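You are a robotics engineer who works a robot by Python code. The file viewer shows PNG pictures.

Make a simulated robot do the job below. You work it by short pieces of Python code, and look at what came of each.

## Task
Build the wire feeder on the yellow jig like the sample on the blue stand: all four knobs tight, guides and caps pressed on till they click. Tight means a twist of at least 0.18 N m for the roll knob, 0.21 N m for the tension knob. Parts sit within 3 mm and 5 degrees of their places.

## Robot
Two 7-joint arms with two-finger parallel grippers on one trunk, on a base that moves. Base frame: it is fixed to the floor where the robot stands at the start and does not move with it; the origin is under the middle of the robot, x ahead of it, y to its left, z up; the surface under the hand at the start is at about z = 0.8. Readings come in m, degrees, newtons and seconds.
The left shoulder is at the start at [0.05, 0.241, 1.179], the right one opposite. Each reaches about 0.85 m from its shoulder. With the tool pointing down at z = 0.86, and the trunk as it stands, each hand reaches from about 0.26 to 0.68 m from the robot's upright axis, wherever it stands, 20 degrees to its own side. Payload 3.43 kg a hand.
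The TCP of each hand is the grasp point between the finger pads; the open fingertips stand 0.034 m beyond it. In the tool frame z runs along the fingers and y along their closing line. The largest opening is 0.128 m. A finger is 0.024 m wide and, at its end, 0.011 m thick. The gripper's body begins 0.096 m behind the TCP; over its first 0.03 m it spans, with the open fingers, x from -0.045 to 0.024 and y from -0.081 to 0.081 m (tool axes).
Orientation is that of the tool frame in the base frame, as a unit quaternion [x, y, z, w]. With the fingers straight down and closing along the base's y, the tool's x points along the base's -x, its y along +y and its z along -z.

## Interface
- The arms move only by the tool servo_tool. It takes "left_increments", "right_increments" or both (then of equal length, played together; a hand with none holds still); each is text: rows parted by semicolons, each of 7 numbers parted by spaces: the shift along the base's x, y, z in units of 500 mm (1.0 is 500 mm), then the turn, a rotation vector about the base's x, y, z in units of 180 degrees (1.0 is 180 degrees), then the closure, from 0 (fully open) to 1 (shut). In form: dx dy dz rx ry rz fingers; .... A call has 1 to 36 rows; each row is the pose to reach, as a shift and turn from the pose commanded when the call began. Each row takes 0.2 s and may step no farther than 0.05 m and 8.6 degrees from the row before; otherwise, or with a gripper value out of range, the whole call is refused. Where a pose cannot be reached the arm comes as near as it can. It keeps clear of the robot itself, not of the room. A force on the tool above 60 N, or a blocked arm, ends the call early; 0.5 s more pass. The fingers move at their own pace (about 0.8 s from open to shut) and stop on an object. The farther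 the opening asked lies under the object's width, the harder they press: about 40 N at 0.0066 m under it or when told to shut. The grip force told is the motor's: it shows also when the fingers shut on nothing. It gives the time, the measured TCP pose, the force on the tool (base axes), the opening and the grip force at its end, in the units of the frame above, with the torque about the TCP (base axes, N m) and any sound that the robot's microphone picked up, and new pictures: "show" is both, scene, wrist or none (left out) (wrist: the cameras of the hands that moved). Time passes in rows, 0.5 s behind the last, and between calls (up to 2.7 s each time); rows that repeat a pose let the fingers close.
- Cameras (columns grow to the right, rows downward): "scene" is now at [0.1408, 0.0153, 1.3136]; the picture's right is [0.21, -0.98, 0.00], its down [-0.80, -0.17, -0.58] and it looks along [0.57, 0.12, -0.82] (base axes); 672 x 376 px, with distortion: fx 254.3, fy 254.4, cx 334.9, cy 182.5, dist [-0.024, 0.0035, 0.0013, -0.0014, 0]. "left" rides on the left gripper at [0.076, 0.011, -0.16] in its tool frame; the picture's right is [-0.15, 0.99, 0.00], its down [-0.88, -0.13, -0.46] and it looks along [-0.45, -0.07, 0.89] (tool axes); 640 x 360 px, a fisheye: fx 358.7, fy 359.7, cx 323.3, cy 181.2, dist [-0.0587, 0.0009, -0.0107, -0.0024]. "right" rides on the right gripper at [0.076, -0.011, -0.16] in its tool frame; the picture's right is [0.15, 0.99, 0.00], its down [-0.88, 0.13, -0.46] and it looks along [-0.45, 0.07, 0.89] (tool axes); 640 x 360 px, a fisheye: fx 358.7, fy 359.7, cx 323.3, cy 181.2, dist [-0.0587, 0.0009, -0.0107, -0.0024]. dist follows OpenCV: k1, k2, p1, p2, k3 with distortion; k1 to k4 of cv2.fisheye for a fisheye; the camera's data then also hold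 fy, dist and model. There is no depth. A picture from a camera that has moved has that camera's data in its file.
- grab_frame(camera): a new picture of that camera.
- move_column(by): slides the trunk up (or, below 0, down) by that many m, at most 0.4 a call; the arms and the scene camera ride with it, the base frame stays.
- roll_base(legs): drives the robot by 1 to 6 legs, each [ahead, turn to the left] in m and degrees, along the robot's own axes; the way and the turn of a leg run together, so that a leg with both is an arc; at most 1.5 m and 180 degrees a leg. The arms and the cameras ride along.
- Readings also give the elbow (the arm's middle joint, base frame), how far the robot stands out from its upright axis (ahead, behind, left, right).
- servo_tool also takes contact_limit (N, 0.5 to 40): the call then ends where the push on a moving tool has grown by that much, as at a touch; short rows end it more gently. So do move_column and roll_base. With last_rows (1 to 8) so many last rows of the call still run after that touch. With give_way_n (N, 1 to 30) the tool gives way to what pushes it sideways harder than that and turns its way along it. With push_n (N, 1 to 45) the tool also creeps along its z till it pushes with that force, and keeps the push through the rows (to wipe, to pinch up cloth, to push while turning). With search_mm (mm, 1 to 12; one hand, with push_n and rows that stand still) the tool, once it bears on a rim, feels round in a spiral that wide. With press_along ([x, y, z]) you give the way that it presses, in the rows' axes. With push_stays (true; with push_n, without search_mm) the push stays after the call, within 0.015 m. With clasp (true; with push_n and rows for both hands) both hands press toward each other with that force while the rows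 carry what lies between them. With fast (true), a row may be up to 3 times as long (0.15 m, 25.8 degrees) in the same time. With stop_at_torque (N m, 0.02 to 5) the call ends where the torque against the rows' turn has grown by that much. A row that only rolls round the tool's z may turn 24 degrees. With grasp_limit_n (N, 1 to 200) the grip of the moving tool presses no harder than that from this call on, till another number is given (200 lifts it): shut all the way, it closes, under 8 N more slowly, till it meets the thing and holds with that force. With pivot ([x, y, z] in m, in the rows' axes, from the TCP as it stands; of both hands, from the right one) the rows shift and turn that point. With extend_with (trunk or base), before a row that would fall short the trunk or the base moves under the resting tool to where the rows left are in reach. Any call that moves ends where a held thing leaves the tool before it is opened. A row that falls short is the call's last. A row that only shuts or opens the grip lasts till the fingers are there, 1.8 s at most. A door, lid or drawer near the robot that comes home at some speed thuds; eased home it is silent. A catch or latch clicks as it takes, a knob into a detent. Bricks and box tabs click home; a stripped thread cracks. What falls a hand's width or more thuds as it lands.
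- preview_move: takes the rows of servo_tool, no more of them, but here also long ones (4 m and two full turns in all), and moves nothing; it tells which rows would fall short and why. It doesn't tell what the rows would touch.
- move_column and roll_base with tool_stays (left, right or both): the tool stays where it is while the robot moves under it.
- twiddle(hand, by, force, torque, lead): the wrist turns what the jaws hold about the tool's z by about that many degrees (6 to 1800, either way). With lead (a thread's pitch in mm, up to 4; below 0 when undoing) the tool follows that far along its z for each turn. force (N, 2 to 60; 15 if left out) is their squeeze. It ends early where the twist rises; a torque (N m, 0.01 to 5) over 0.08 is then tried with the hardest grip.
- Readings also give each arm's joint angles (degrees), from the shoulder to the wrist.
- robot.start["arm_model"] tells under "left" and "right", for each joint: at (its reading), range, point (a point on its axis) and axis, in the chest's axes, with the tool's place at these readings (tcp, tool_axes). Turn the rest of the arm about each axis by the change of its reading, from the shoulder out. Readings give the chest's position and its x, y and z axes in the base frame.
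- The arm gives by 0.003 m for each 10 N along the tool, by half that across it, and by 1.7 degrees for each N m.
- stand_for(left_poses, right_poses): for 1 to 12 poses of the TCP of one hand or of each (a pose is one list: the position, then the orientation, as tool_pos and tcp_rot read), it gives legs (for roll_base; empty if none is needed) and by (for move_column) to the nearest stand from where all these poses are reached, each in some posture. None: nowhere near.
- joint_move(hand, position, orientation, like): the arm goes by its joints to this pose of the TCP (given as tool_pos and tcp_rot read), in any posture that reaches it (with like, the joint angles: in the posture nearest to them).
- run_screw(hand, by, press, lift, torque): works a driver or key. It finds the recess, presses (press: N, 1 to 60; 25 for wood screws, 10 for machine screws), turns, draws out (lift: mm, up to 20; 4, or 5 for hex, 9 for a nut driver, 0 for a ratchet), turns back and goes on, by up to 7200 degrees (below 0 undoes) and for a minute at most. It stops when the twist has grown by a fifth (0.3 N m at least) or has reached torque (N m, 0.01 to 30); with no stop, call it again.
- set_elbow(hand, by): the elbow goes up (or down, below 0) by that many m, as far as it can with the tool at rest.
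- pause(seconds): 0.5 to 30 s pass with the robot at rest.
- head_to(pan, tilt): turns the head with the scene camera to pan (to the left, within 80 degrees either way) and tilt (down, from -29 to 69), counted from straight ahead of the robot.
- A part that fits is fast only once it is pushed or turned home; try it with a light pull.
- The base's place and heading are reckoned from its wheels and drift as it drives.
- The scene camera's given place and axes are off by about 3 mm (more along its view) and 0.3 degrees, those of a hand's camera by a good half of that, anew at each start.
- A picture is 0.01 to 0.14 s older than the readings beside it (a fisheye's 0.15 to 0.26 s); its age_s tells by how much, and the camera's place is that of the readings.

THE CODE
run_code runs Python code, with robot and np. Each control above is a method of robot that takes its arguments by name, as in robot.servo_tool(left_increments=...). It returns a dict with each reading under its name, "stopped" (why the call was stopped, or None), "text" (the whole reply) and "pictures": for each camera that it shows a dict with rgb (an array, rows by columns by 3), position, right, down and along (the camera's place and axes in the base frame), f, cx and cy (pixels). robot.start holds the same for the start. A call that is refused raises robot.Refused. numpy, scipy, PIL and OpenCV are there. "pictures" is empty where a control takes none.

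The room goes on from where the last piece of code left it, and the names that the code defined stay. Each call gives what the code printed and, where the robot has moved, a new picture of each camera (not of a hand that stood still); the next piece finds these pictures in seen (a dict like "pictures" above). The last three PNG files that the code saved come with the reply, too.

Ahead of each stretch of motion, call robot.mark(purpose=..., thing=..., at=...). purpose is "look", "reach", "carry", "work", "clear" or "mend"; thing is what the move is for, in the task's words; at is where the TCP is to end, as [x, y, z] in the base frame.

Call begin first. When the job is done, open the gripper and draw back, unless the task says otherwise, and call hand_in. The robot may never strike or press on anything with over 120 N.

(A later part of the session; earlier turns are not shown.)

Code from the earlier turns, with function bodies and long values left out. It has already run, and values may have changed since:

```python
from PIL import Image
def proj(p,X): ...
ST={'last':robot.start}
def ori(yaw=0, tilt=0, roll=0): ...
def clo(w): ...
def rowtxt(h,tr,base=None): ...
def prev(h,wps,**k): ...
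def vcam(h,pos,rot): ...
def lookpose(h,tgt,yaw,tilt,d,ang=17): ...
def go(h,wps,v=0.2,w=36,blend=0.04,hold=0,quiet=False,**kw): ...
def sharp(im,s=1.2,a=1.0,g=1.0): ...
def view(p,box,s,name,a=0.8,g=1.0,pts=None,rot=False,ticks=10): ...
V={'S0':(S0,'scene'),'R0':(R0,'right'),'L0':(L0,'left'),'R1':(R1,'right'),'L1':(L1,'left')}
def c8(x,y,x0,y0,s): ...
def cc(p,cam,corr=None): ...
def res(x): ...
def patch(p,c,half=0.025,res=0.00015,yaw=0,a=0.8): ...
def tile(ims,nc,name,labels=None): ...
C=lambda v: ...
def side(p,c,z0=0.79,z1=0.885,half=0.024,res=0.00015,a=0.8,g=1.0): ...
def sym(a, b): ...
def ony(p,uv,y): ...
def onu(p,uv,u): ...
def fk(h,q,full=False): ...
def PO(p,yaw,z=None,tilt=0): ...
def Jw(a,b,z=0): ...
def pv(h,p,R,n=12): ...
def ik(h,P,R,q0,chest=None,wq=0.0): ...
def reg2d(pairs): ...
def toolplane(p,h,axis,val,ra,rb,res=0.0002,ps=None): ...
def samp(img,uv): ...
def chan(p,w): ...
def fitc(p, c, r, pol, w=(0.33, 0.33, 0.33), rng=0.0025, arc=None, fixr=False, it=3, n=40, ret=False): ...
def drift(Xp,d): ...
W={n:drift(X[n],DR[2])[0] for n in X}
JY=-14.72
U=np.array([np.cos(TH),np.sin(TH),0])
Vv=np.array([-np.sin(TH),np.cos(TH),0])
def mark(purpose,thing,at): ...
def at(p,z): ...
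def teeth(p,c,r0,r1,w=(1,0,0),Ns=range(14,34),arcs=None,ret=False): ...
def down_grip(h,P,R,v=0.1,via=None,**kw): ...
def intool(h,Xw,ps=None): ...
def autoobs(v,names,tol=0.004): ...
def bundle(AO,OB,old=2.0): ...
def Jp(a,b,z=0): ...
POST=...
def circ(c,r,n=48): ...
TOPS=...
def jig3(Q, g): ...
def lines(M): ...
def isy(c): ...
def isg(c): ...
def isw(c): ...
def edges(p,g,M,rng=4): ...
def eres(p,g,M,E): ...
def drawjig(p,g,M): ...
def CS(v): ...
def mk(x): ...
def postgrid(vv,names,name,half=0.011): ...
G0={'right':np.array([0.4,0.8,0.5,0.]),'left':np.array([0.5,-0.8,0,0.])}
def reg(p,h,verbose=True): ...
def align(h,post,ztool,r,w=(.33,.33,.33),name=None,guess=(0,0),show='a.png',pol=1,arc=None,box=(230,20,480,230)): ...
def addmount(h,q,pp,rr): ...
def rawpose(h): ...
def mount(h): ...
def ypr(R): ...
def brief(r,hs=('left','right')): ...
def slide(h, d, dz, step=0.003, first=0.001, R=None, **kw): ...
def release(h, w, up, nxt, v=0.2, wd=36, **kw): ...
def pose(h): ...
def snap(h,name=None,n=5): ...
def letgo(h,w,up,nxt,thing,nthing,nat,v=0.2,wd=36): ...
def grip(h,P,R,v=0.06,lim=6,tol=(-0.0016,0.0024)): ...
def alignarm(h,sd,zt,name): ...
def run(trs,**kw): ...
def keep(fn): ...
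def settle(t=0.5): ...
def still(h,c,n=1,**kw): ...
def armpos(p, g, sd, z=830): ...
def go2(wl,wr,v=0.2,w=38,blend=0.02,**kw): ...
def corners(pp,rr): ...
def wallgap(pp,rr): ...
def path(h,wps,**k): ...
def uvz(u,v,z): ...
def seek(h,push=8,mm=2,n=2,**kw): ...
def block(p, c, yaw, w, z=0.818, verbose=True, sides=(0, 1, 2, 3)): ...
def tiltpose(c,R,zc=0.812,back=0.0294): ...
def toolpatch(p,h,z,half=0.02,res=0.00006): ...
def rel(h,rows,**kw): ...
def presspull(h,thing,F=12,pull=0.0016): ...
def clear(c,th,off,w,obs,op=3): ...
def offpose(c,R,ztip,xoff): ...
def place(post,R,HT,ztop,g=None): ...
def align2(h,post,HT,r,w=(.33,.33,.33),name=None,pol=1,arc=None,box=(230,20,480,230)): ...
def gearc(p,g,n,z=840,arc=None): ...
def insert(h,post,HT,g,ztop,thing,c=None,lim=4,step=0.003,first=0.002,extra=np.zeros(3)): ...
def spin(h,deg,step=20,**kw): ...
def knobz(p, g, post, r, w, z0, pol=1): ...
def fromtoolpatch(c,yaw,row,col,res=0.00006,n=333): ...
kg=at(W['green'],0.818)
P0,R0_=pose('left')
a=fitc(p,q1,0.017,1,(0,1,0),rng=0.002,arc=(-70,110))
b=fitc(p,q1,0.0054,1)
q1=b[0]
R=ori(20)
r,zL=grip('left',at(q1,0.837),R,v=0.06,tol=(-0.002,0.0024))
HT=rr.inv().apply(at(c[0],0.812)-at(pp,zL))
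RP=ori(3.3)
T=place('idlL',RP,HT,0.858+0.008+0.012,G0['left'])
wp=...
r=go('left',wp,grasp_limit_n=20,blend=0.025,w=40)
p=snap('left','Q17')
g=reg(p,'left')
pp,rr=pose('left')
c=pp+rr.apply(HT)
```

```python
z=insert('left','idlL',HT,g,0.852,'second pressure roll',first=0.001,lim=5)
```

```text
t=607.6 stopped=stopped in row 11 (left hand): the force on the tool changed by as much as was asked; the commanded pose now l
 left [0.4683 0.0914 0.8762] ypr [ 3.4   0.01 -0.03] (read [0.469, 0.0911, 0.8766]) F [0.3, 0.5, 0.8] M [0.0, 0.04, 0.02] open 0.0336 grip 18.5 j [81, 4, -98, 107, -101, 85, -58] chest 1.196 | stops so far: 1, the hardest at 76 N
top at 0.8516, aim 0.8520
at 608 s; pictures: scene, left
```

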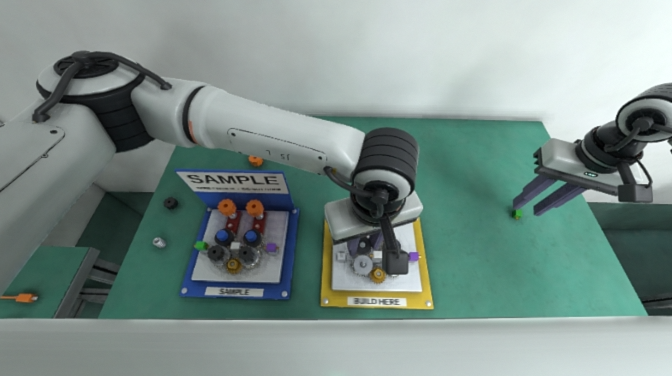

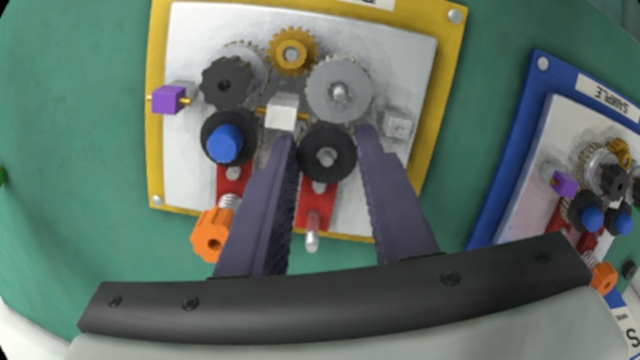

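```python
print(POST); print(TOPS); print(W); print(G0)
print(pose('left'),pose('right'))
```

```text
{'pin': (-42.9, 0), 'drvR': (-27.8, -28), 'drvL': (-27.8, 28), 'idlR': (7.8, -28.35), 'idlL': (8.45, 28.4), 'pivR': (38.05, -28), 'pivL': (38.05, 28), 'studR': (62.2, -28), 'studL': (62.2, 28), 'gC': (-9.9, 0), 'gR': (-9.9, -68), 'gL': (-9.9, 68), 'armR': (50.1, -28), 'armL': (50.1, 28)}
{'pin': (0.846, 0.004), 'drvR': (0.8625, 0.003), 'drvL': (0.8625, 0.003), 'pivR': (0.836, 0.004), 'pivL': (0.836, 0.004), 'studR': (0.8655, 0.004), 'studL': (0.8655, 0.004), 'gC': (0.8417, 0.002), 'gR': (0.8417, 0.002), 'gL': (0.8417, 0.002), 'idlR': (0.857, 0.003), 'idlL': (0.857, 0.003)}
{'sFR': array([ 0.346 , -0.0061,  0.809 ]), 'sFL': array([0.395 , 0.1793, 0.8091]), 'sBR': array([ 0.5123, -0.0496,  0.8096]), 'sBL': array([0.5614, 0.1357, 0.8089]), 'pFR': array([0.3667, 0.0011, 0.8201]), 'pFL': array([0.4106, 0.1636, 0.8176]), 'pBR': array([ 0.5104, -0.0366,  0.8184]), 'pBL': array([0.5537, 0.1252, 0.8184]), 'studR': array([0.507 , 0.0228, 0.866 ]), 'studL': array([0.5211, 0.0765, 0.8657]), 'pin': array([0.4122, 0.076 , 0.8468]), 'pivL': array([0.4979, 0.0832, 0.8365]), 'pivR': array([0.4832, 0.0278, 0.8376]), 'drvR': array([0.4202, 0.0458, 0.8629]), 'drvL': array([0.4334, 0.0979, 0.8643]), 'gearA': array([ 0.6289, -0.0289,  0.81  ]), 'gearB': array([ 0.7302, -0.1089,  0.81  ]), 'gearC': array([0.7154, 0.1465, 0.81  ]), 'pinion': array([ 0.636 , -0.0979,  0.8188]), 'oknob1': array([ 0.598 , -0.1545,  0.8244]), 'bknob1': array([0.6149, 0.0391, 0.8203]), 'bknob2': array([0.6731, 0.4798, 0.8196]), 'proll2': array([0.8433, 0.2916, 0.8116]), 'proll1': array([ 0.4077, -0.0816,  0.8116]), 'arm2h': array([0.8987, 0.4161, 0.8099]), 'arm2p': array([0.8741, 0.3667, 0.8394]), 'purple': array([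 0.7157, -0.0242,  0.8176]), 'white': array([ 0.7797, -0.1401,  0.8164]), 'cap1': array([ 0.6713, -0.2295,  0.8125]), 'green': array([ 0.4692, -0.2764,  0.8195]), 'arm1p': array([ 0.4439, -0.1742,  0.8388]), 'spring1': array([ 0.3031, -0.0557,  0.8186]), 'SoL': array([0.5992, 0.3348, 0.8781]), 'SoR': array([0.5848, 0.2805, 0.8783]), 'SkL': array([0.5123, 0.3576, 0.8721]), 'SkR': array([0.4981, 0.3034, 0.8721]), 'ScL': array([0.5467, 0.3479, 0.864 ]), 'ScR': array([0.5323, 0.2945, 0.8646]), 'Spin': array([0.4908, 0.3344, 0.8481]), 'Sgreen': array([0.5381, 0.3919, 0.8547]), 'SsFL': array([0.4732, 0.4379, 0.8092]), 'SsFR': array([0.4246, 0.2524, 0.8092]), 'SsBL': array([0.6391, 0.3949, 0.8099]), 'SsBR': array([0.59  , 0.2079, 0.8091]), 'gearD': array([0.7698, 0.3919, 0.8099]), 'droll2': array([0.797 , 0.4596, 0.8113]), 'droll1': array([0.8221, 0.025 , 0.8109]), 'cap2': array([0.6806, 0.2726, 0.8103]), 'spring2': array([0.5803, 0.4956, 0.8224]), 'oknob2': array([0.7519, 0.2814, 0.8236]), 'arm1h': array([ 0.3905, -0.1741,  0.8102]), 'arm1m': array([ 0.4145, -0.1746,  0.8095]), 'arm2m': array([0.888 , 0.3946, 0.8097]), 'pinion2': array([ 0.5699, -0.0634,  0.8262])}
{'right': array([0.4, 0.8, 0.5, 0. ]), 'left': array([-0.4,  1.5,  0.6,  0. ])}
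(array([0.4683, 0.0914, 0.8762]), Rotation.from_matrix(array([[-0.9982, -0.0594, -0.0002],
                            [-0.0594,  0.9982, -0.0005],
                            [ 0.0002, -0.0004, -1.    ]]))) (array([ 0.4682, -0.2773,  0.8737]), Rotation.from_matrix(array([[-0.8291,  0.5591, -0.0056],
                            [ 0.5592,  0.8291,  0.001 ],
                            [ 0.0052, -0.0023, -1.    ]])))
at 608 s; pictures: none, as the robot has not moved
```

```python
mark('clear','left pressure roll',at(pose('left')[0],0.935))
still('left',clo(0.0405))
p=snap('left','P54');g=reg(p,'left')
view(p,(230,20,480,230),4,'a.png',pts=[proj(p,circ(jig3([*POST[n],z*1000],g)[0],r_)) for n,(z,r_) in TOPS.items()])
pr=snap('right','P55')
print(kg)
kg2=fromtoolpatch(kg,-34,334,350);print(kg2)
tile([patch(pr,kg2,0.02,0.00006,-33)],1,'b.png')
```

```text
t=608.6 stopped=
 left [0.4683 0.0914 0.8762] ypr [ 3.4   0.01 -0.03] (read [0.4689, 0.0911, 0.8766]) F [-0.17, 0.25, 0.15] M [0.03, 0.0, -0.01] open 0.0428 grip 0.1 j [81, 4, -98, 107, -101, 85, -58] chest 1.196 | stops so far: 1, the hardest at 76 N
reg [0.12 1.94 0.95 0.  ] [(0, 30, 0.1), (1, 23, -0.0), (2, 36, 0.0), (3, 24, -0.3), (5, 31, 0.1), (6, 47, -0.1), (7, 38, 0.1), (9, 4, 0.7)]
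[ 0.4692 -0.2764  0.818 ]
[ 0.4686 -0.2772  0.818 ]
at 609 s; pictures: scene, left, a.png, b.png
```

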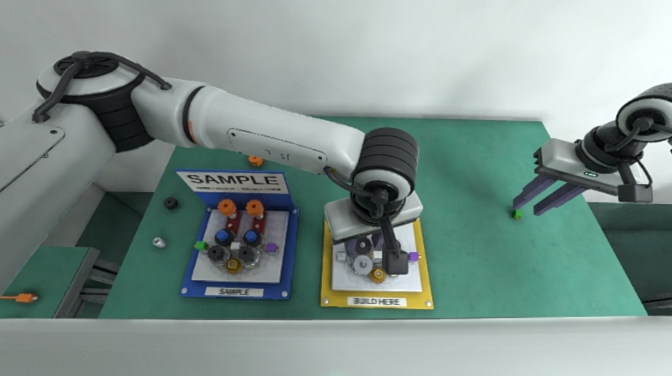

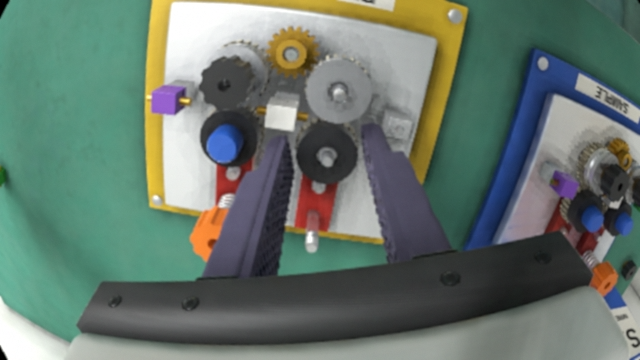

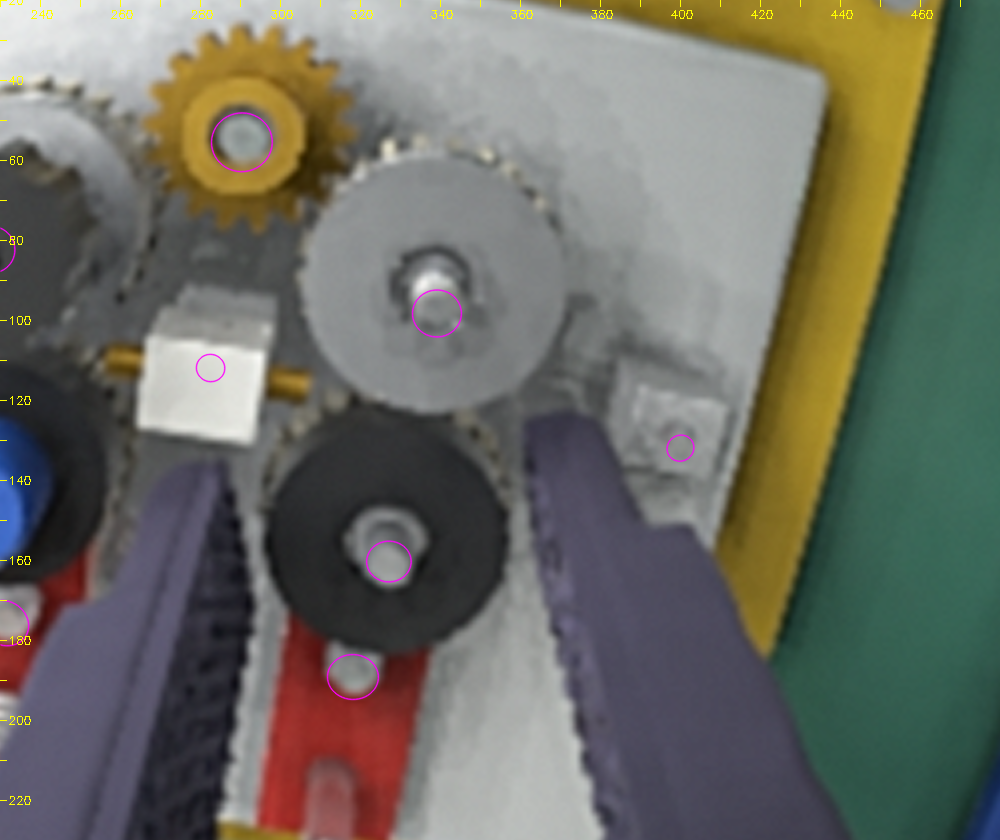

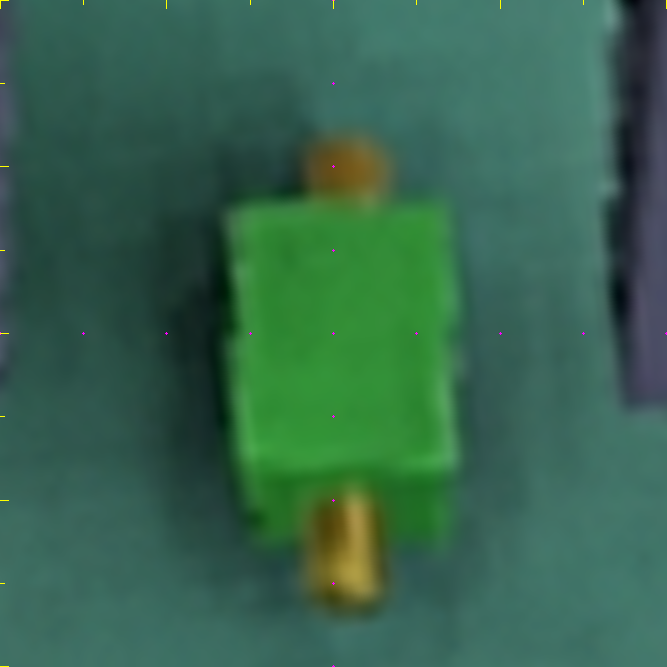

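```python
c,rad,e=fitc(p,jig3([*POST['idlL'],857],g)[0],0.003,-1,rng=0.001);print(((c-jig3([*POST['idlL'],857],g)[0])*1000).round(2),rad,e)
gL_=g.copy()
kb=at(W['bknob2'],0.821);print(kb@U,kb@Vv)
P0=pose('left')[0]
wl=[(at(P0,0.94),ori(3.4),0.0405),(uvz(0.44,0.58,0.94),ori(45),0.042),(at(kb,0.92),ori(55),0.042),(at(kb,0.882),ori(55),0.042)]
prev('left',wl)
ps=snap('scene','S54')
view(ps,(130,130,330,310),5,'a.png')
```

```text
[ 0.73 -0.01  0.  ] 0.003015344794836401 0.10862577705607487
0.5291299430675002 0.6350608421450069
every row is in reach
at 609 s; pictures: scene, a.png
```

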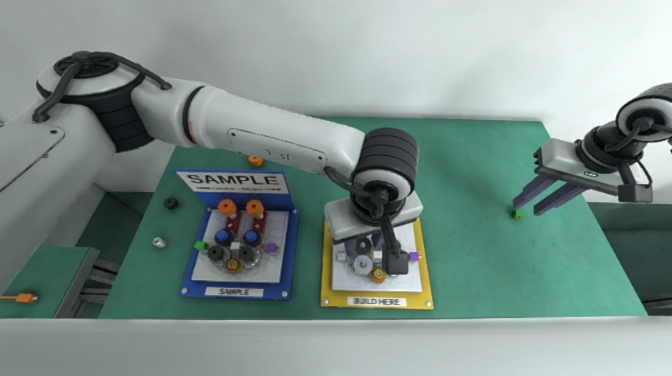

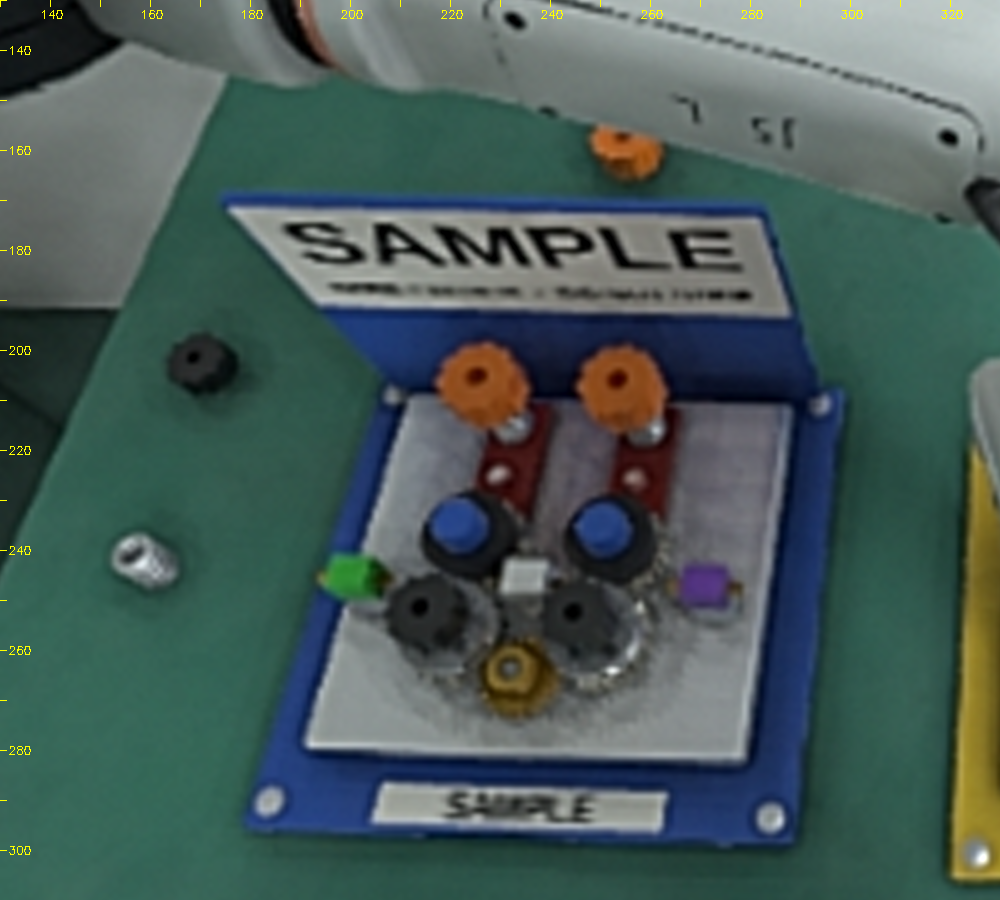

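```python
mark('reach','second black roll knob',at(kb,0.882))
r=go('left',wl,v=0.2,blend=0.04)
settle()
p=snap('left','P56')
c,rad,e=fitc(p,kb,0.0032,1,rng=0.003);print(c,rad,e,(c-kb)*1000)
tile([patch(p,c,0.025,0.00008,55)],1,'a.png')
pr=snap('right','P57')
kg3=fromtoolpatch(kg2,-33,335,343)
tile([patch(pr,kg3,0.02,0.00006,-31.8)],1,'b.png')
print(pose('right')[0])
```

```text
t=612.6 stopped=
 left [0.6731 0.4798 0.8818] ypr [54.95 -0.01  0.07] (read [0.6729, 0.4796, 0.8816]) F [-0.4, 0.2, -0.5] M [0.04, -0.03, 0.0] open 0.0419 grip 0.2 j [80, 72, -93, 108, -97, 79, -76] chest 1.198 | stops so far: 1, the hardest at 76 N
[0.6722 0.4818 0.821 ] 0.002959445219495304 0.10097148138077644 [-0.9684  2.0816  0.    ]
[ 0.4683 -0.2774  0.8738]
at 613 s; pictures: scene, left, a.png, b.png
```

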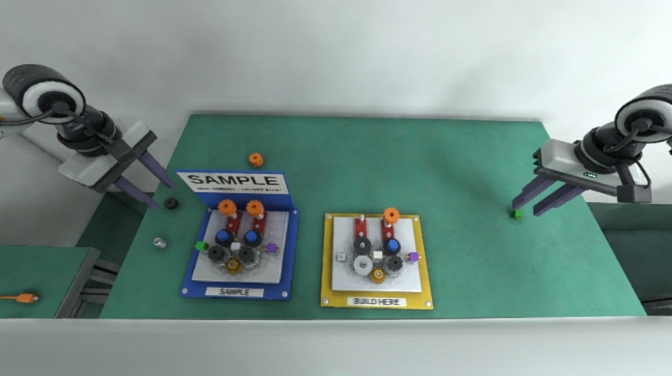

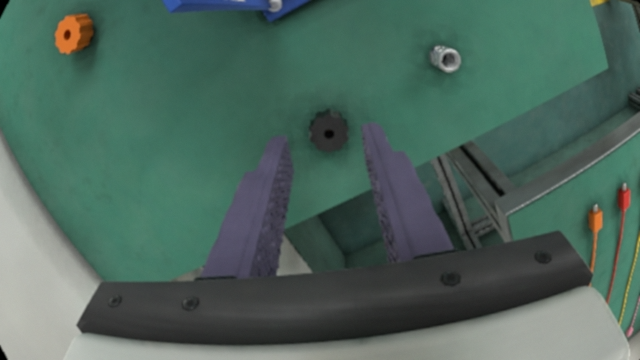

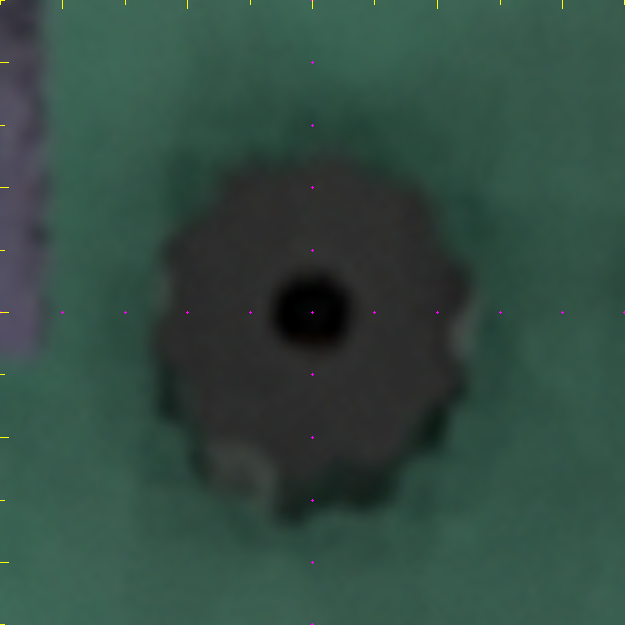

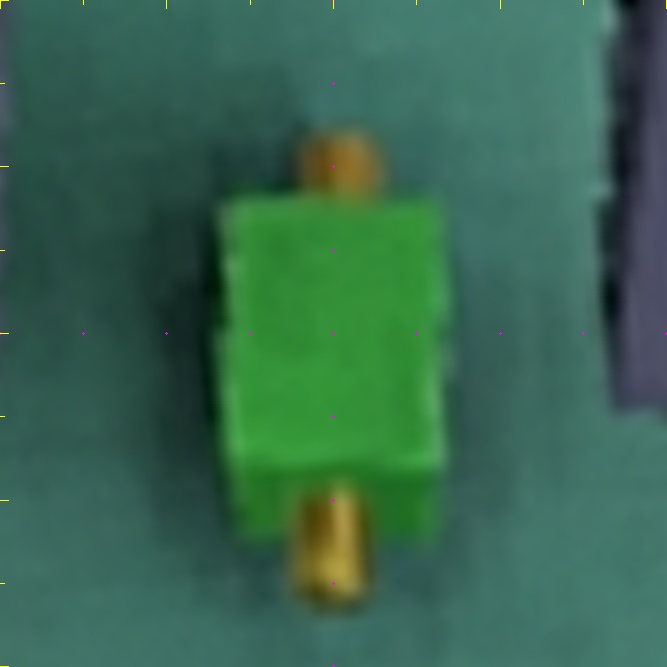

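```python
kb2=c.copy()
R=ori(-32.3);P=at(kg3,0.841)-R.apply([0,0.0006,0])
mark('reach','green guide',P)
r,zA=grip('right',P,R)
ZT=zA-0.818;print(zA,ZT)
p=snap('right','P58')
tile([toolpatch(p,'right',ZT)],1,'a.png')
```

```text
t=617.3 stopped=
 right [ 0.4673 -0.2778  0.841 ] ypr [-32.36   0.06   0.03] (read [0.4669, -0.2775, 0.8405]) F [-0.13, 0.0, -0.1] M [0.02, 0.01, 0.01] open 0.0127 grip 7.4 j [58, 78, -77, 108, -102, 75, -130] chest 1.198 | stops so far: 1, the hardest at 76 N
0.8409990320623071 0.022999032062307134
at 617 s; pictures: scene, right, a.png
```

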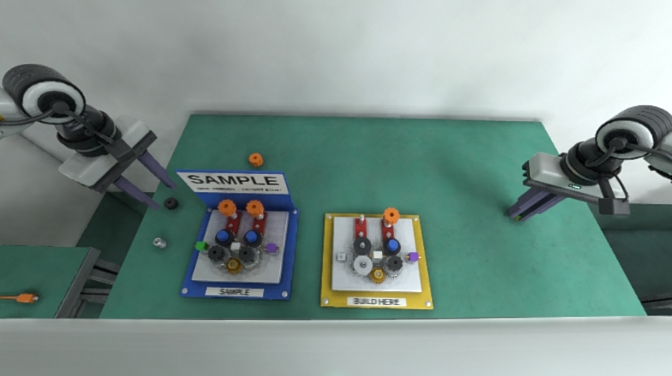

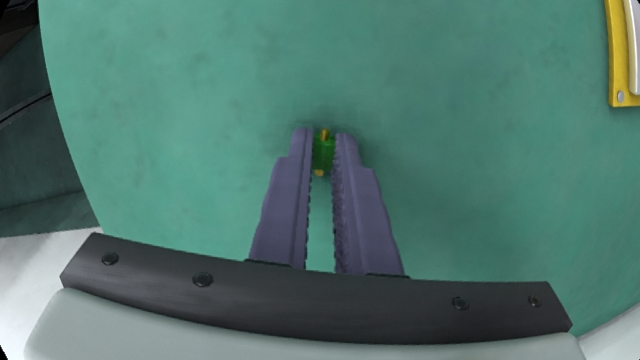

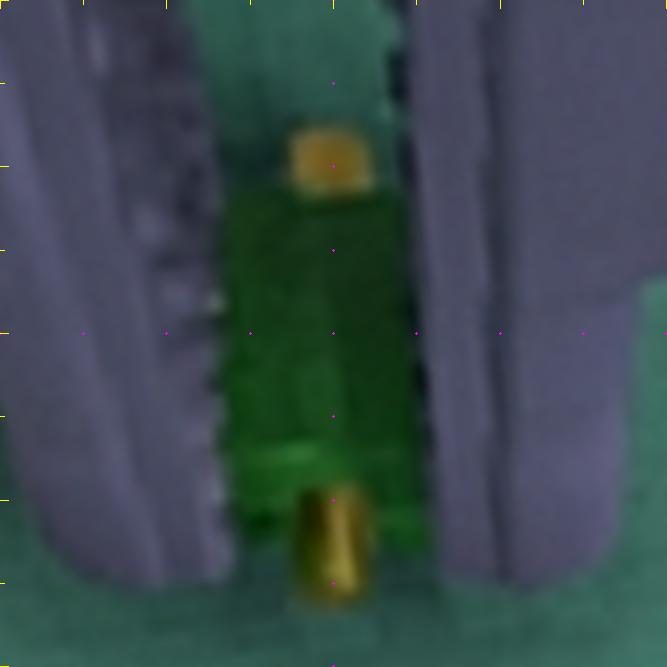

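```python
HT=np.array([-0.00045,0.0005,ZT])
R=ori(JY-90);Pf=place('gL',R,HT,0.855);Ph=at(Pf,0.897)
P0,R0=pose('right')
wps=[(at(P0,0.90),R0,None),(at(P0*0.6+Pf*0.4,0.945),ori(-62),None),(at(Pf,0.945),R,None),(Ph,R,None)]
prev('right',wps)
mark('carry','green guide',Pf)
r=go('right',wps,v=0.2,blend=0.03,grasp_limit_n=30)
settle()
p=snap('right','P59');g=reg(p,'right')
view(p,(230,20,480,230),4,'a.png',pts=[proj(p,circ(jig3([*POST[n],z*1000],g)[0],r_)) for n,(z,r_) in TOPS.items()])
tile([toolpatch(p,'right',ZT)],1,'b.png')
```

```text
every row is in reach
t=621.0 stopped=
 right [0.4613 0.1346 0.8972] ypr [-104.63   -0.04   -0.11] (read [0.4615, 0.1346, 0.898]) F [0.0, 0.7, -0.1] M [0.01, 0.03, 0.02] open 0.0117 grip 40.0 j [74, 16, -89, 122, -105, 96, 17] chest 1.196 | stops so far: 1, the hardest at 76 N
reg [-1.19  0.21  1.38 -0.05] [(0, 43, 0.6), (1, 35, -0.0), (3, 18, 0.0), (4, 36, 0.0), (5, 48, 0.0), (8, 26, -0.3), (9, 31, 0.5), (10, 4, 0.0), (11, 4, -0.0)]
at 621 s; pictures: scene, right, a.png, b.png
```

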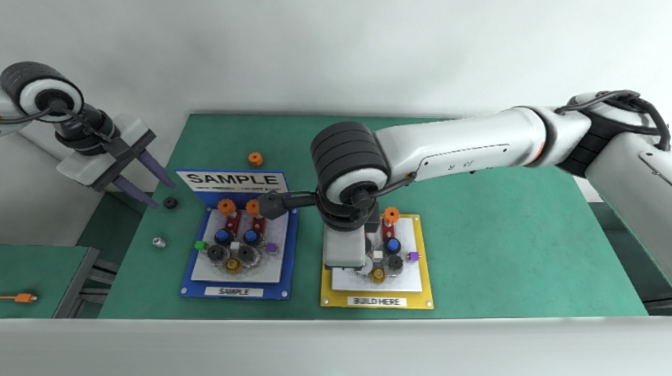

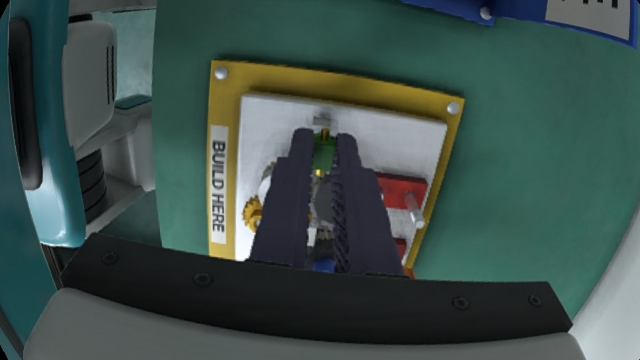

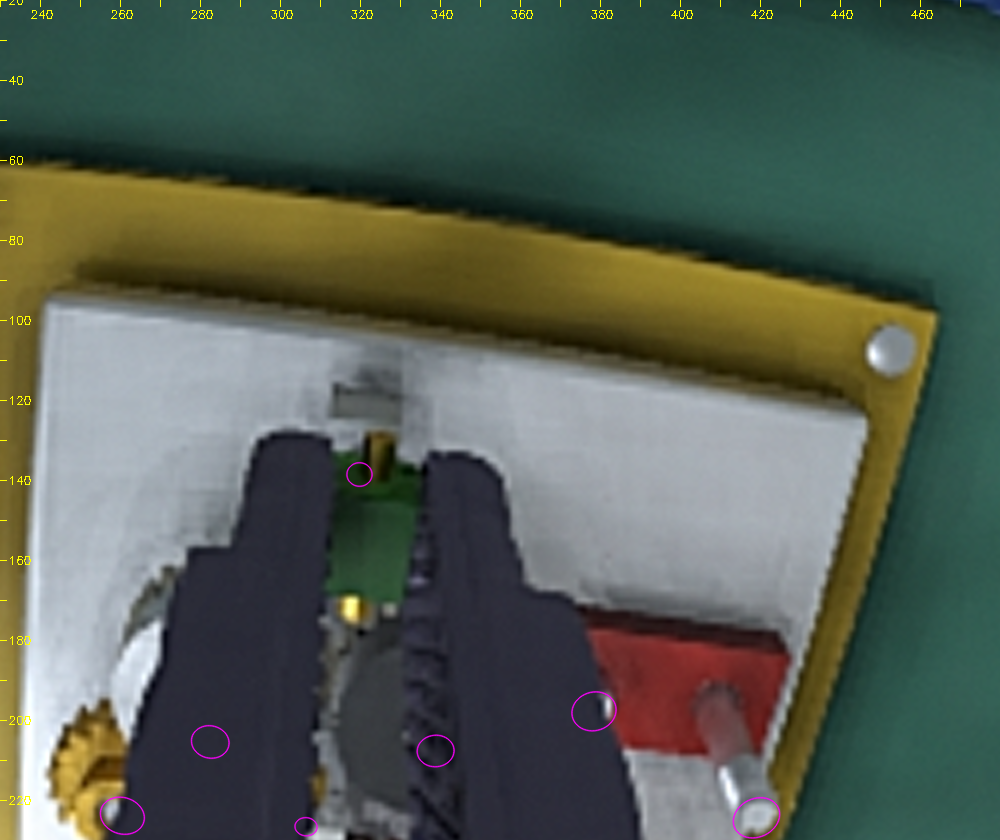

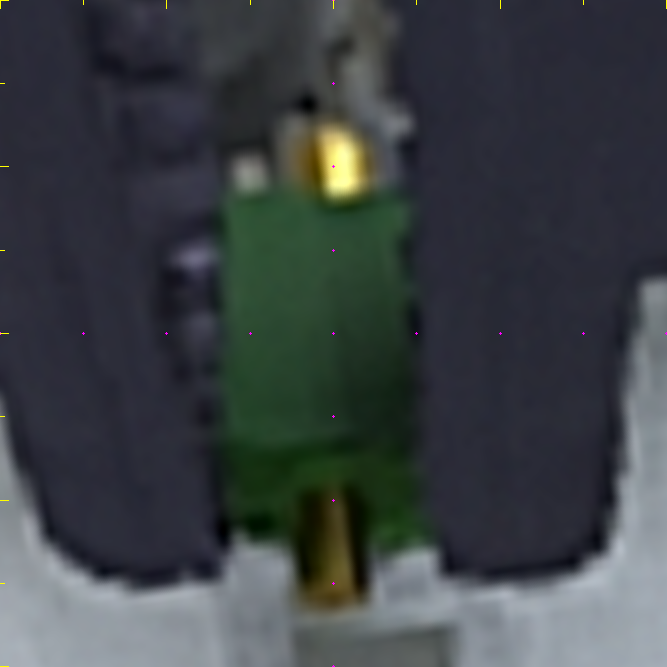

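```python
pts=[]
for du in(-6,0,6):
    pts.append(proj(p,jig3([[-9.9+du,75,818],[-9.9+du,75,837]],g)))
pts.append(proj(p,jig3([[-15.9,75,837],[-3.9,75,837]],g)))
view(p,(295,100,350,150),16,'a.png',pts=pts)
pp,rr=pose('right');print((jig3([*POST['gL'],0],g)[0]-(pp+rr.apply(HT)))[:2]*1000, (pp+rr.apply(HT))[2])
```

```text
[-1.4776 -0.6839] 0.8742346685805245
at 621 s; pictures: a.png
```

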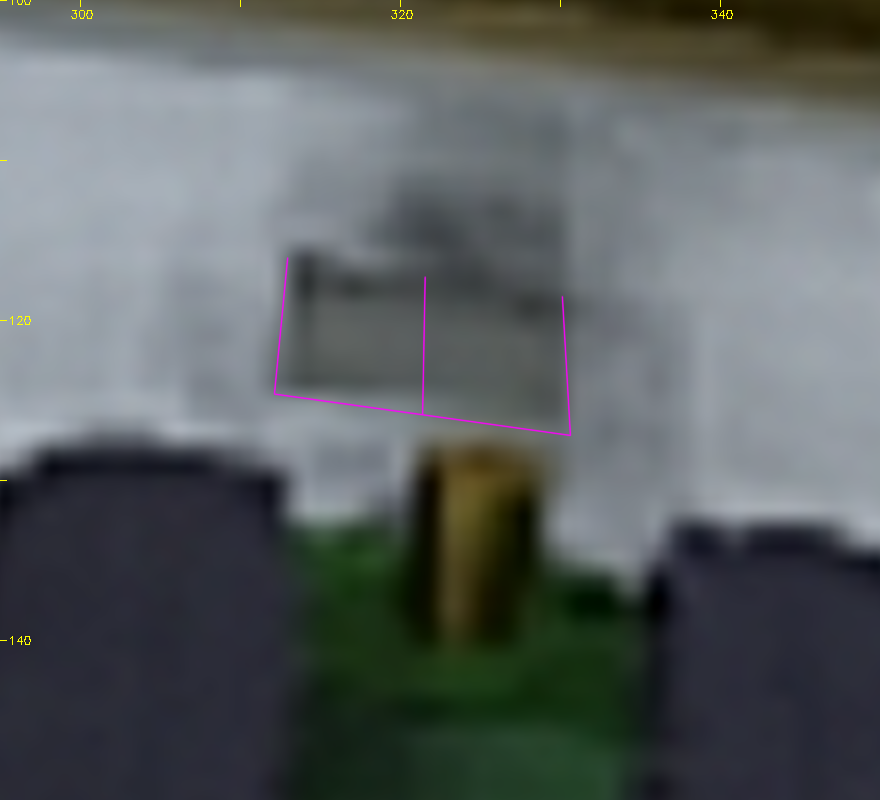

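```python
mark('work','green guide',place('gL',R,HT,0.855,g))
z=insert('right','gL',HT,g,0.855,'green guide',step=0.002,first=0.001,lim=4)
```

```text
t=624.5 stopped=stopped in row 12 (right hand): the force on the tool changed by as much as was asked; the commanded pose now 
 right [0.4616 0.1353 0.8786] ypr [-104.58    0.02    0.04] (read [0.4609, 0.1355, 0.8792]) F [0.0, 2.9, -1.9] M [0.05, -0.1, 0.02] open 0.0117 grip 40.2 j [72, 16, -91, 121, -108, 94, 16] chest 1.195 | heard: snap | stops so far: 1, the hardest at 76 N
top at 0.8556, aim 0.8550
at 624 s; pictures: scene, right
```

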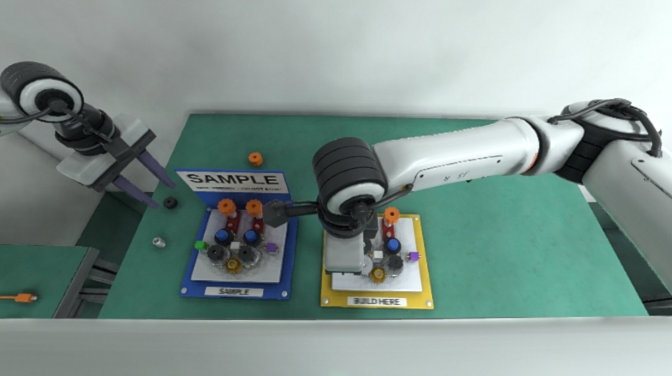

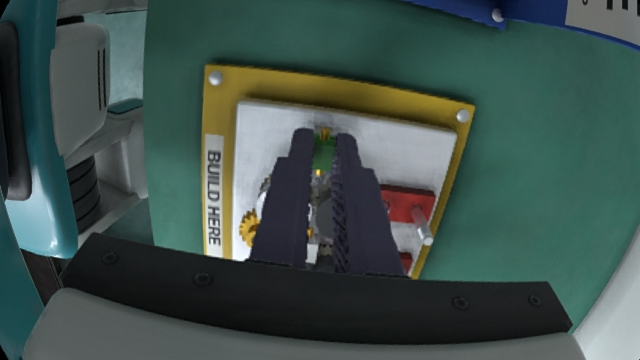

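```python
r1,r2=presspull('right','green guide')
```

```text
t=626.4 stopped=stopped in row 7 (right hand): the force on the tool changed by as much as was asked; the commanded pose now l
 right [0.4616 0.1353 0.8794] ypr [-104.57    0.22    0.12] (read [0.4608, 0.1354, 0.8792]) F [0.8, 2.8, -0.7] M [0.06, -0.04, -0.02] open 0.0117 grip 39.9 j [72, 16, -91, 121, -108, 94, 16] chest 1.195 | stops so far: 1, the hardest at 76 N
t=627.6 stopped=stopped in row 4 (right hand): the force on the tool changed by as much as was asked; the commanded pose now l
 right [0.4616 0.1353 0.8794] ypr [-104.56    0.22    0.12] (read [0.4608, 0.1354, 0.8792]) F [1.5, 2.2, 0.7] M [0.02, -0.02, -0.02] open 0.0117 grip 39.7 j [72, 16, -91, 121, -108, 94, 16] chest 1.196 | stops so far: 1, the hardest at 76 N
at 628 s; pictures: scene
```

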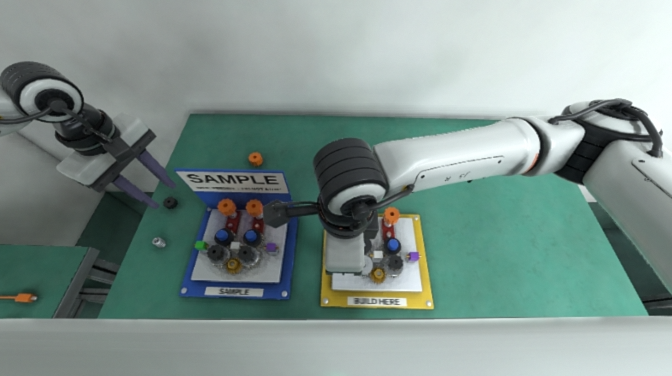

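```python
PR=np.array([0.42,-0.17,0.97])
mark('clear','green guide',PR)
still('right',clo(0.022))
P0,R0=pose('right')
r=go('right',[(at(P0,0.95),R0,0.022),(PR,ori(-60),0.04)],v=0.2,blend=0.03)
p=snap('left','P60')
c,rad,e=fitc(p,kb2,0.0032,1,rng=0.002);print(c,rad,e,(c-kb2)*1000)
R=ori(55);P=at(c,0.8435)-R.apply([0,0.0001,0])
mark('reach','second black roll knob',P)
r,zA=grip('left',P,R)
p=snap('left','P61');pp,rr=pose('left')
c,rad,e=fitc(p,at(pp,0.821),0.0032,1,rng=0.002)
HT=rr.inv().apply(at(c,0.821)-at(pp,zA));print(HT*1000,rad,e)
tile([toolpatch(p,'left',HT[2])],1,'a.png')
```

```text
t=628.4 stopped=
 right [0.4606 0.133  0.8791] ypr [-104.61   -0.32    0.11] (read [0.4609, 0.1325, 0.8797]) F [0.26, 1.43, -0.01] M [0.0, 0.02, 0.03] open 0.0216 grip 0.1 j [72, 16, -91, 121, -108, 94, 16] chest 1.196 | stops so far: 1, the hardest at 76 N
t=631.2 stopped=
 right [ 0.42   -0.1696  0.9698] ypr [-60.11   0.31  -0.03] (read [0.42, -0.1689, 0.9697]) F [0.9, 0.3, -0.5] M [0.01, -0.03, -0.02] open 0.0398 grip 0.1 j [78, 82, -76, 135, -89, 93, -80] chest 1.199 | stops so far: 1, the hardest at 76 N
[0.6722 0.4817 0.821 ] 0.0029460458605806926 0.10206010956390577 [ 0.0298 -0.1334  0.    ]
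t=634.6 stopped=
 left [0.6726 0.4813 0.8428] ypr [54.95  0.03  0.06] (read [0.6736, 0.4817, 0.8424]) F [-0.1, -0.33, -0.22] M [0.02, -0.02, 0.03] open 0.0254 grip 8.5 j [75, 71, -94, 106, -100, 74, -76] chest 1.199 | stops so far: 1, the hardest at 76 N
[ 0.3733  0.4244 22.1072] 0.0030798946241693517 0.06992076252379793
at 635 s; pictures: scene, right, left, a.png
```

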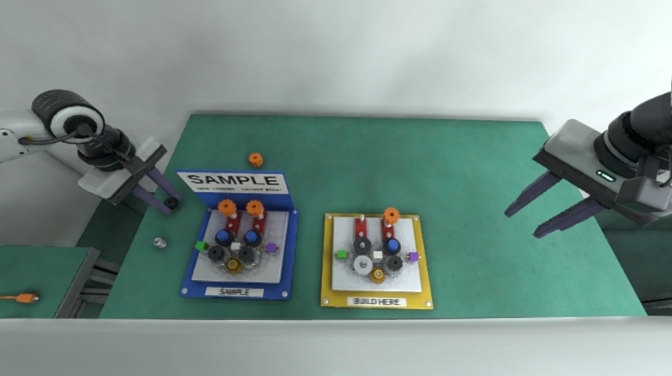

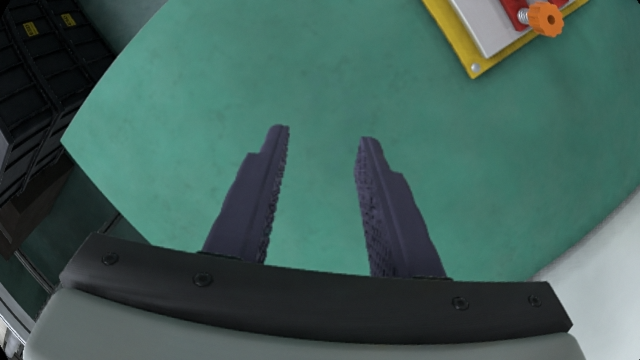

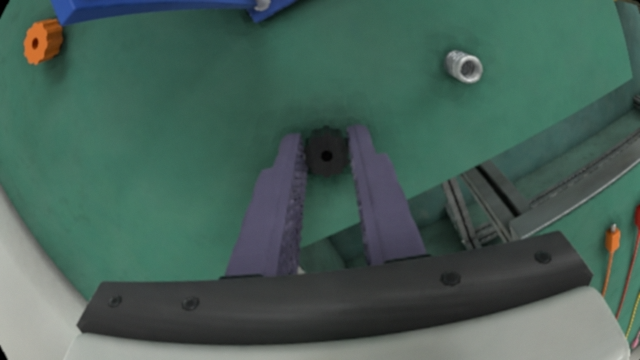

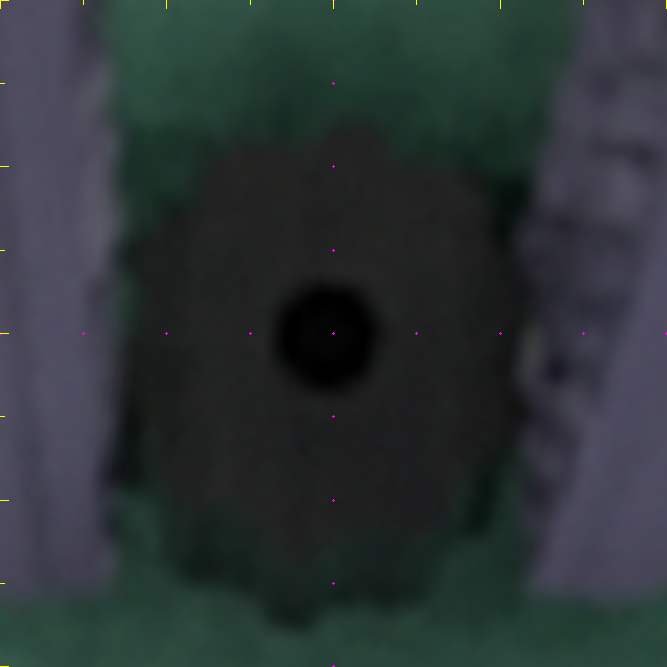

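```python
R=ori(140);Pf=place('drvL',R,HT,0.876,G0['left']);Ph=at(Pf,0.913)
P0,R0=pose('left')
wps=[(at(P0,0.90),R0,None),(uvz(0.44,0.57,0.945),ori(80),None),(at(Pf,0.945),R,None),(Ph,R,None)]
prev('left',wps)
tr=path('left',wps)
mark('carry','second black roll knob',Pf)
r=go('left',wps,v=0.2,blend=0.03,grasp_limit_n=20)
settle()
p,g,c,d=align2('left','drvL',HT,0.0032,name='P62')
```

```text
every row is in reach
t=638.6 stopped=
 left [0.4327 0.1005 0.9127] ypr [140.01  -0.05   0.03] (read [0.4319, 0.1002, 0.9122]) F [0.1, -1.2, 0.1] M [-0.02, 0.02, -0.01] open 0.0248 grip 18.9 j [82, 2, -92, 114, -98, 91, 86] chest 1.191 | stops so far: 1, the hardest at 76 N
reg [-0.98  2.27  0.84  0.05] [(0, 30, 0.5), (1, 13, 0.0), (2, 15, 0.2), (3, 28, -0.0), (4, 35, 0.0), (5, 14, 0.0), (6, 25, -0.1), (7, 40, 0.1), (8, 19, -0.5), (9, 24, 0.2), (10, 4, -0.3), (11, 4, -0.3)]
bore in tool [ 0.26  0.46 22.11] was [ 0.37  0.42 22.11] r 2.04 e 0.06 shift mm [0.54 1.37 0.  ]
at 639 s; pictures: scene, left, a.png
```

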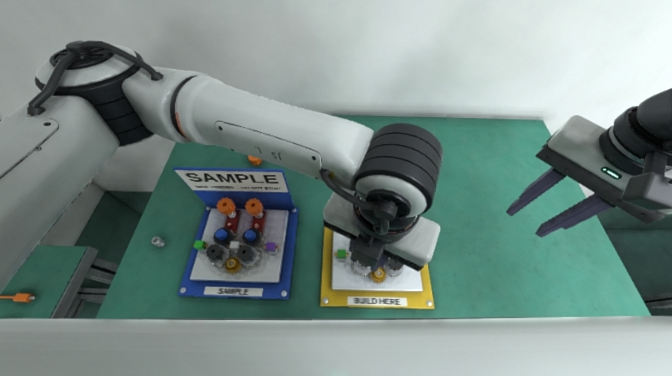

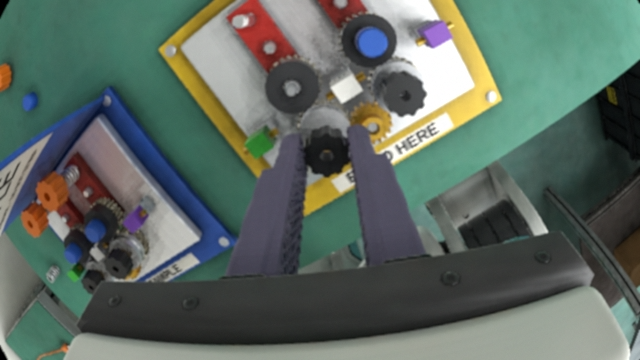

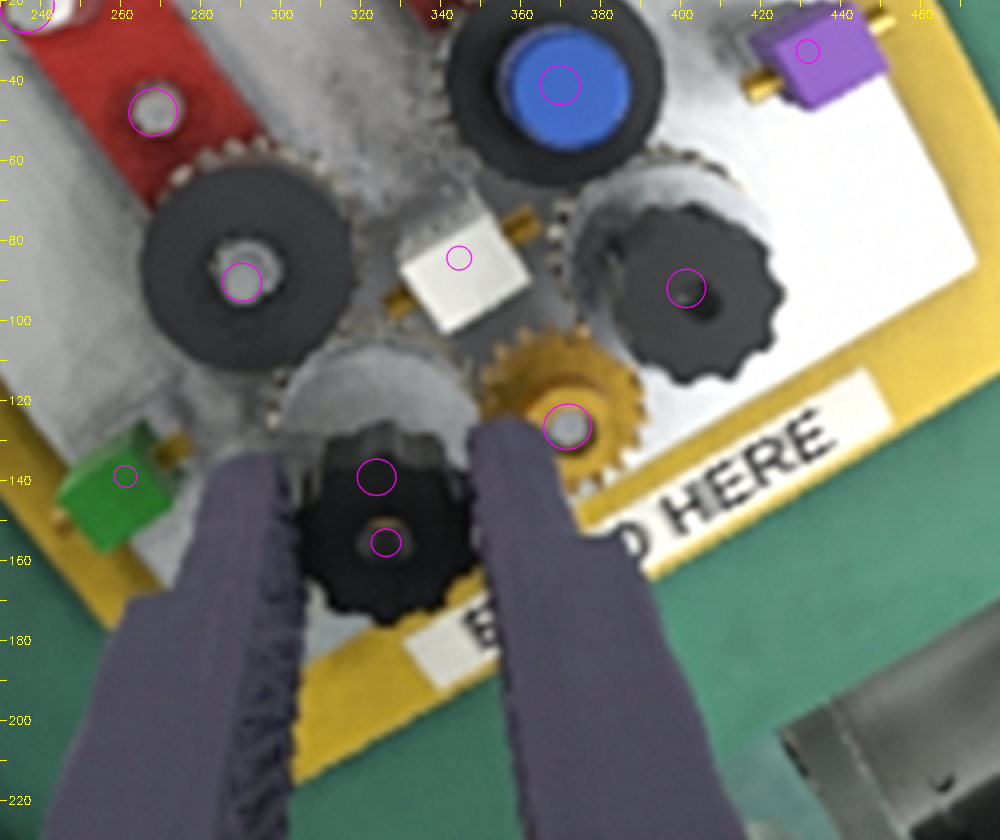

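```python
ci,rad,e=fitc(p,jig3([*POST['idlL'],857],g)[0],0.003,-1,rng=0.001);dd=ci-jig3([*POST['idlL'],857],g)[0];print('idlL off',round(dd@U*1000,2),round(dd@Vv*1000,2),rad,e)
mark('work','second black roll knob',place('drvL',R,HT,0.872,g))
z=insert('left','drvL',HT,g,0.873,'second black roll knob',lim=4,step=0.0025,first=0.002)
```

```text
idlL off -0.5 0.32 0.002874912539099181 0.08725885524487392
t=640.8 stopped=stopped in row 6 (left hand): the force on the tool changed by as much as was asked; the commanded pose now li
 left [0.4334 0.1009 0.9036] ypr [139.89   0.     0.24] (read [0.4344, 0.1006, 0.9031]) F [-1.2, -2.0, 0.1] M [-0.11, 0.02, 0.0] open 0.0248 grip 18.6 j [81, 3, -94, 115, -100, 90, 85] chest 1.191 | stops so far: 1, the hardest at 76 N
top at 0.8814, aim 0.8730
at 641 s; pictures: scene, left
```

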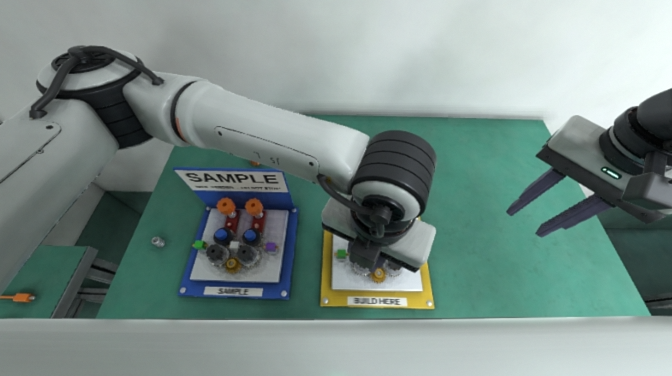

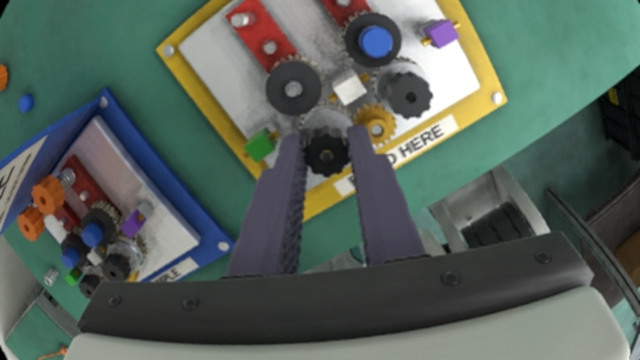

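```python
p=snap('left','P63');g=reg(p,'left');pp,rr=pose('left')
top=pp+rr.apply(HT);T=jig3([*POST['drvL'],0],g)[0];print((T-top)[:2]*1000,top)
view(p,(280,90,400,200),8,'a.png',pts=[proj(p,circ(top,0.0032))]+[proj(p,circ(jig3([*POST['drvL'],z],g)[0],r_)) for z,r_ in((862.5,0.003),(851,0.0175))])
print(ST['last']['text'])
```

```text
reg [-0.94  0.58 -0.37 -0.06] [(0, 33, 0.4), (1, 12, 0.0), (2, 14, 0.1), (3, 27, -0.1), (4, 36, -0.0), (5, 14, 0.0), (6, 24, -0.0), (7, 39, 0.1), (8, 16, -0.5), (9, 23, 0.2), (10, 4, -0.3), (11, 4, -0.4)]
[-0.2955 -0.6714] [0.4333 0.1002 0.8814]
clock: 640.8
left_tool_pos: [0.4344, 0.1006, 0.9031]
left_tcp_rot: [0.94, -0.343, -0.001, 0.002]
left_contact_force: [-1.2, -2.0, 0.1]
left_moment: [-0.11, 0.02, 0.0]
left_opening: 0.0248
left_finger_force: 18.6
left_joint angles: [81.4, 2.7, -93.5, 114.6, -99.5, 89.8, 85.3]
left_elbow: [0.594, 0.3594, 1.1436]
right_tool_pos: [0.4198, -0.1686, 0.9698]
right_tcp_rot: [0.503, 0.864, 0.001, -0.004]
right_contact_force: [-0.1, 0.8, 0.0]
right_moment: [0.04, 0.0, 0.01]
right_opening: 0.0398
right_finger_force: 0.0
right_joint angles: [79.0, 81.6, -74.9, 134.7, -87.7, 94.1, -79.9]
right_elbow: [0.1785, -0.3468, 1.1828]
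left joints allow a turn about the tool's z of: [250.0, -90.0]
trunk travel left (down, up): [-0.363, 0.038]
robot x, y, heading: [0.1895, 0.2139, -13.1]
stands out: [0.42, 0.28, 0.297, 0.609]
chest position: [0.1914, 0.2091, 1.1911]
chest axes: [[0.9738, -0.2276, -0.0001], [0.2276, 0.9738, 0.0002], [0.0, -0.0002, 1.0]]
head pan, tilt: [0.0, 58.0]
stops so far: 1, the hardest at 76 N
stopped in row 6 (left hand): the force on the tool changed by as much as was asked; the commanded pose now lies on the row's line, as far along as the tool got
at 641 s; pictures: a.png
```

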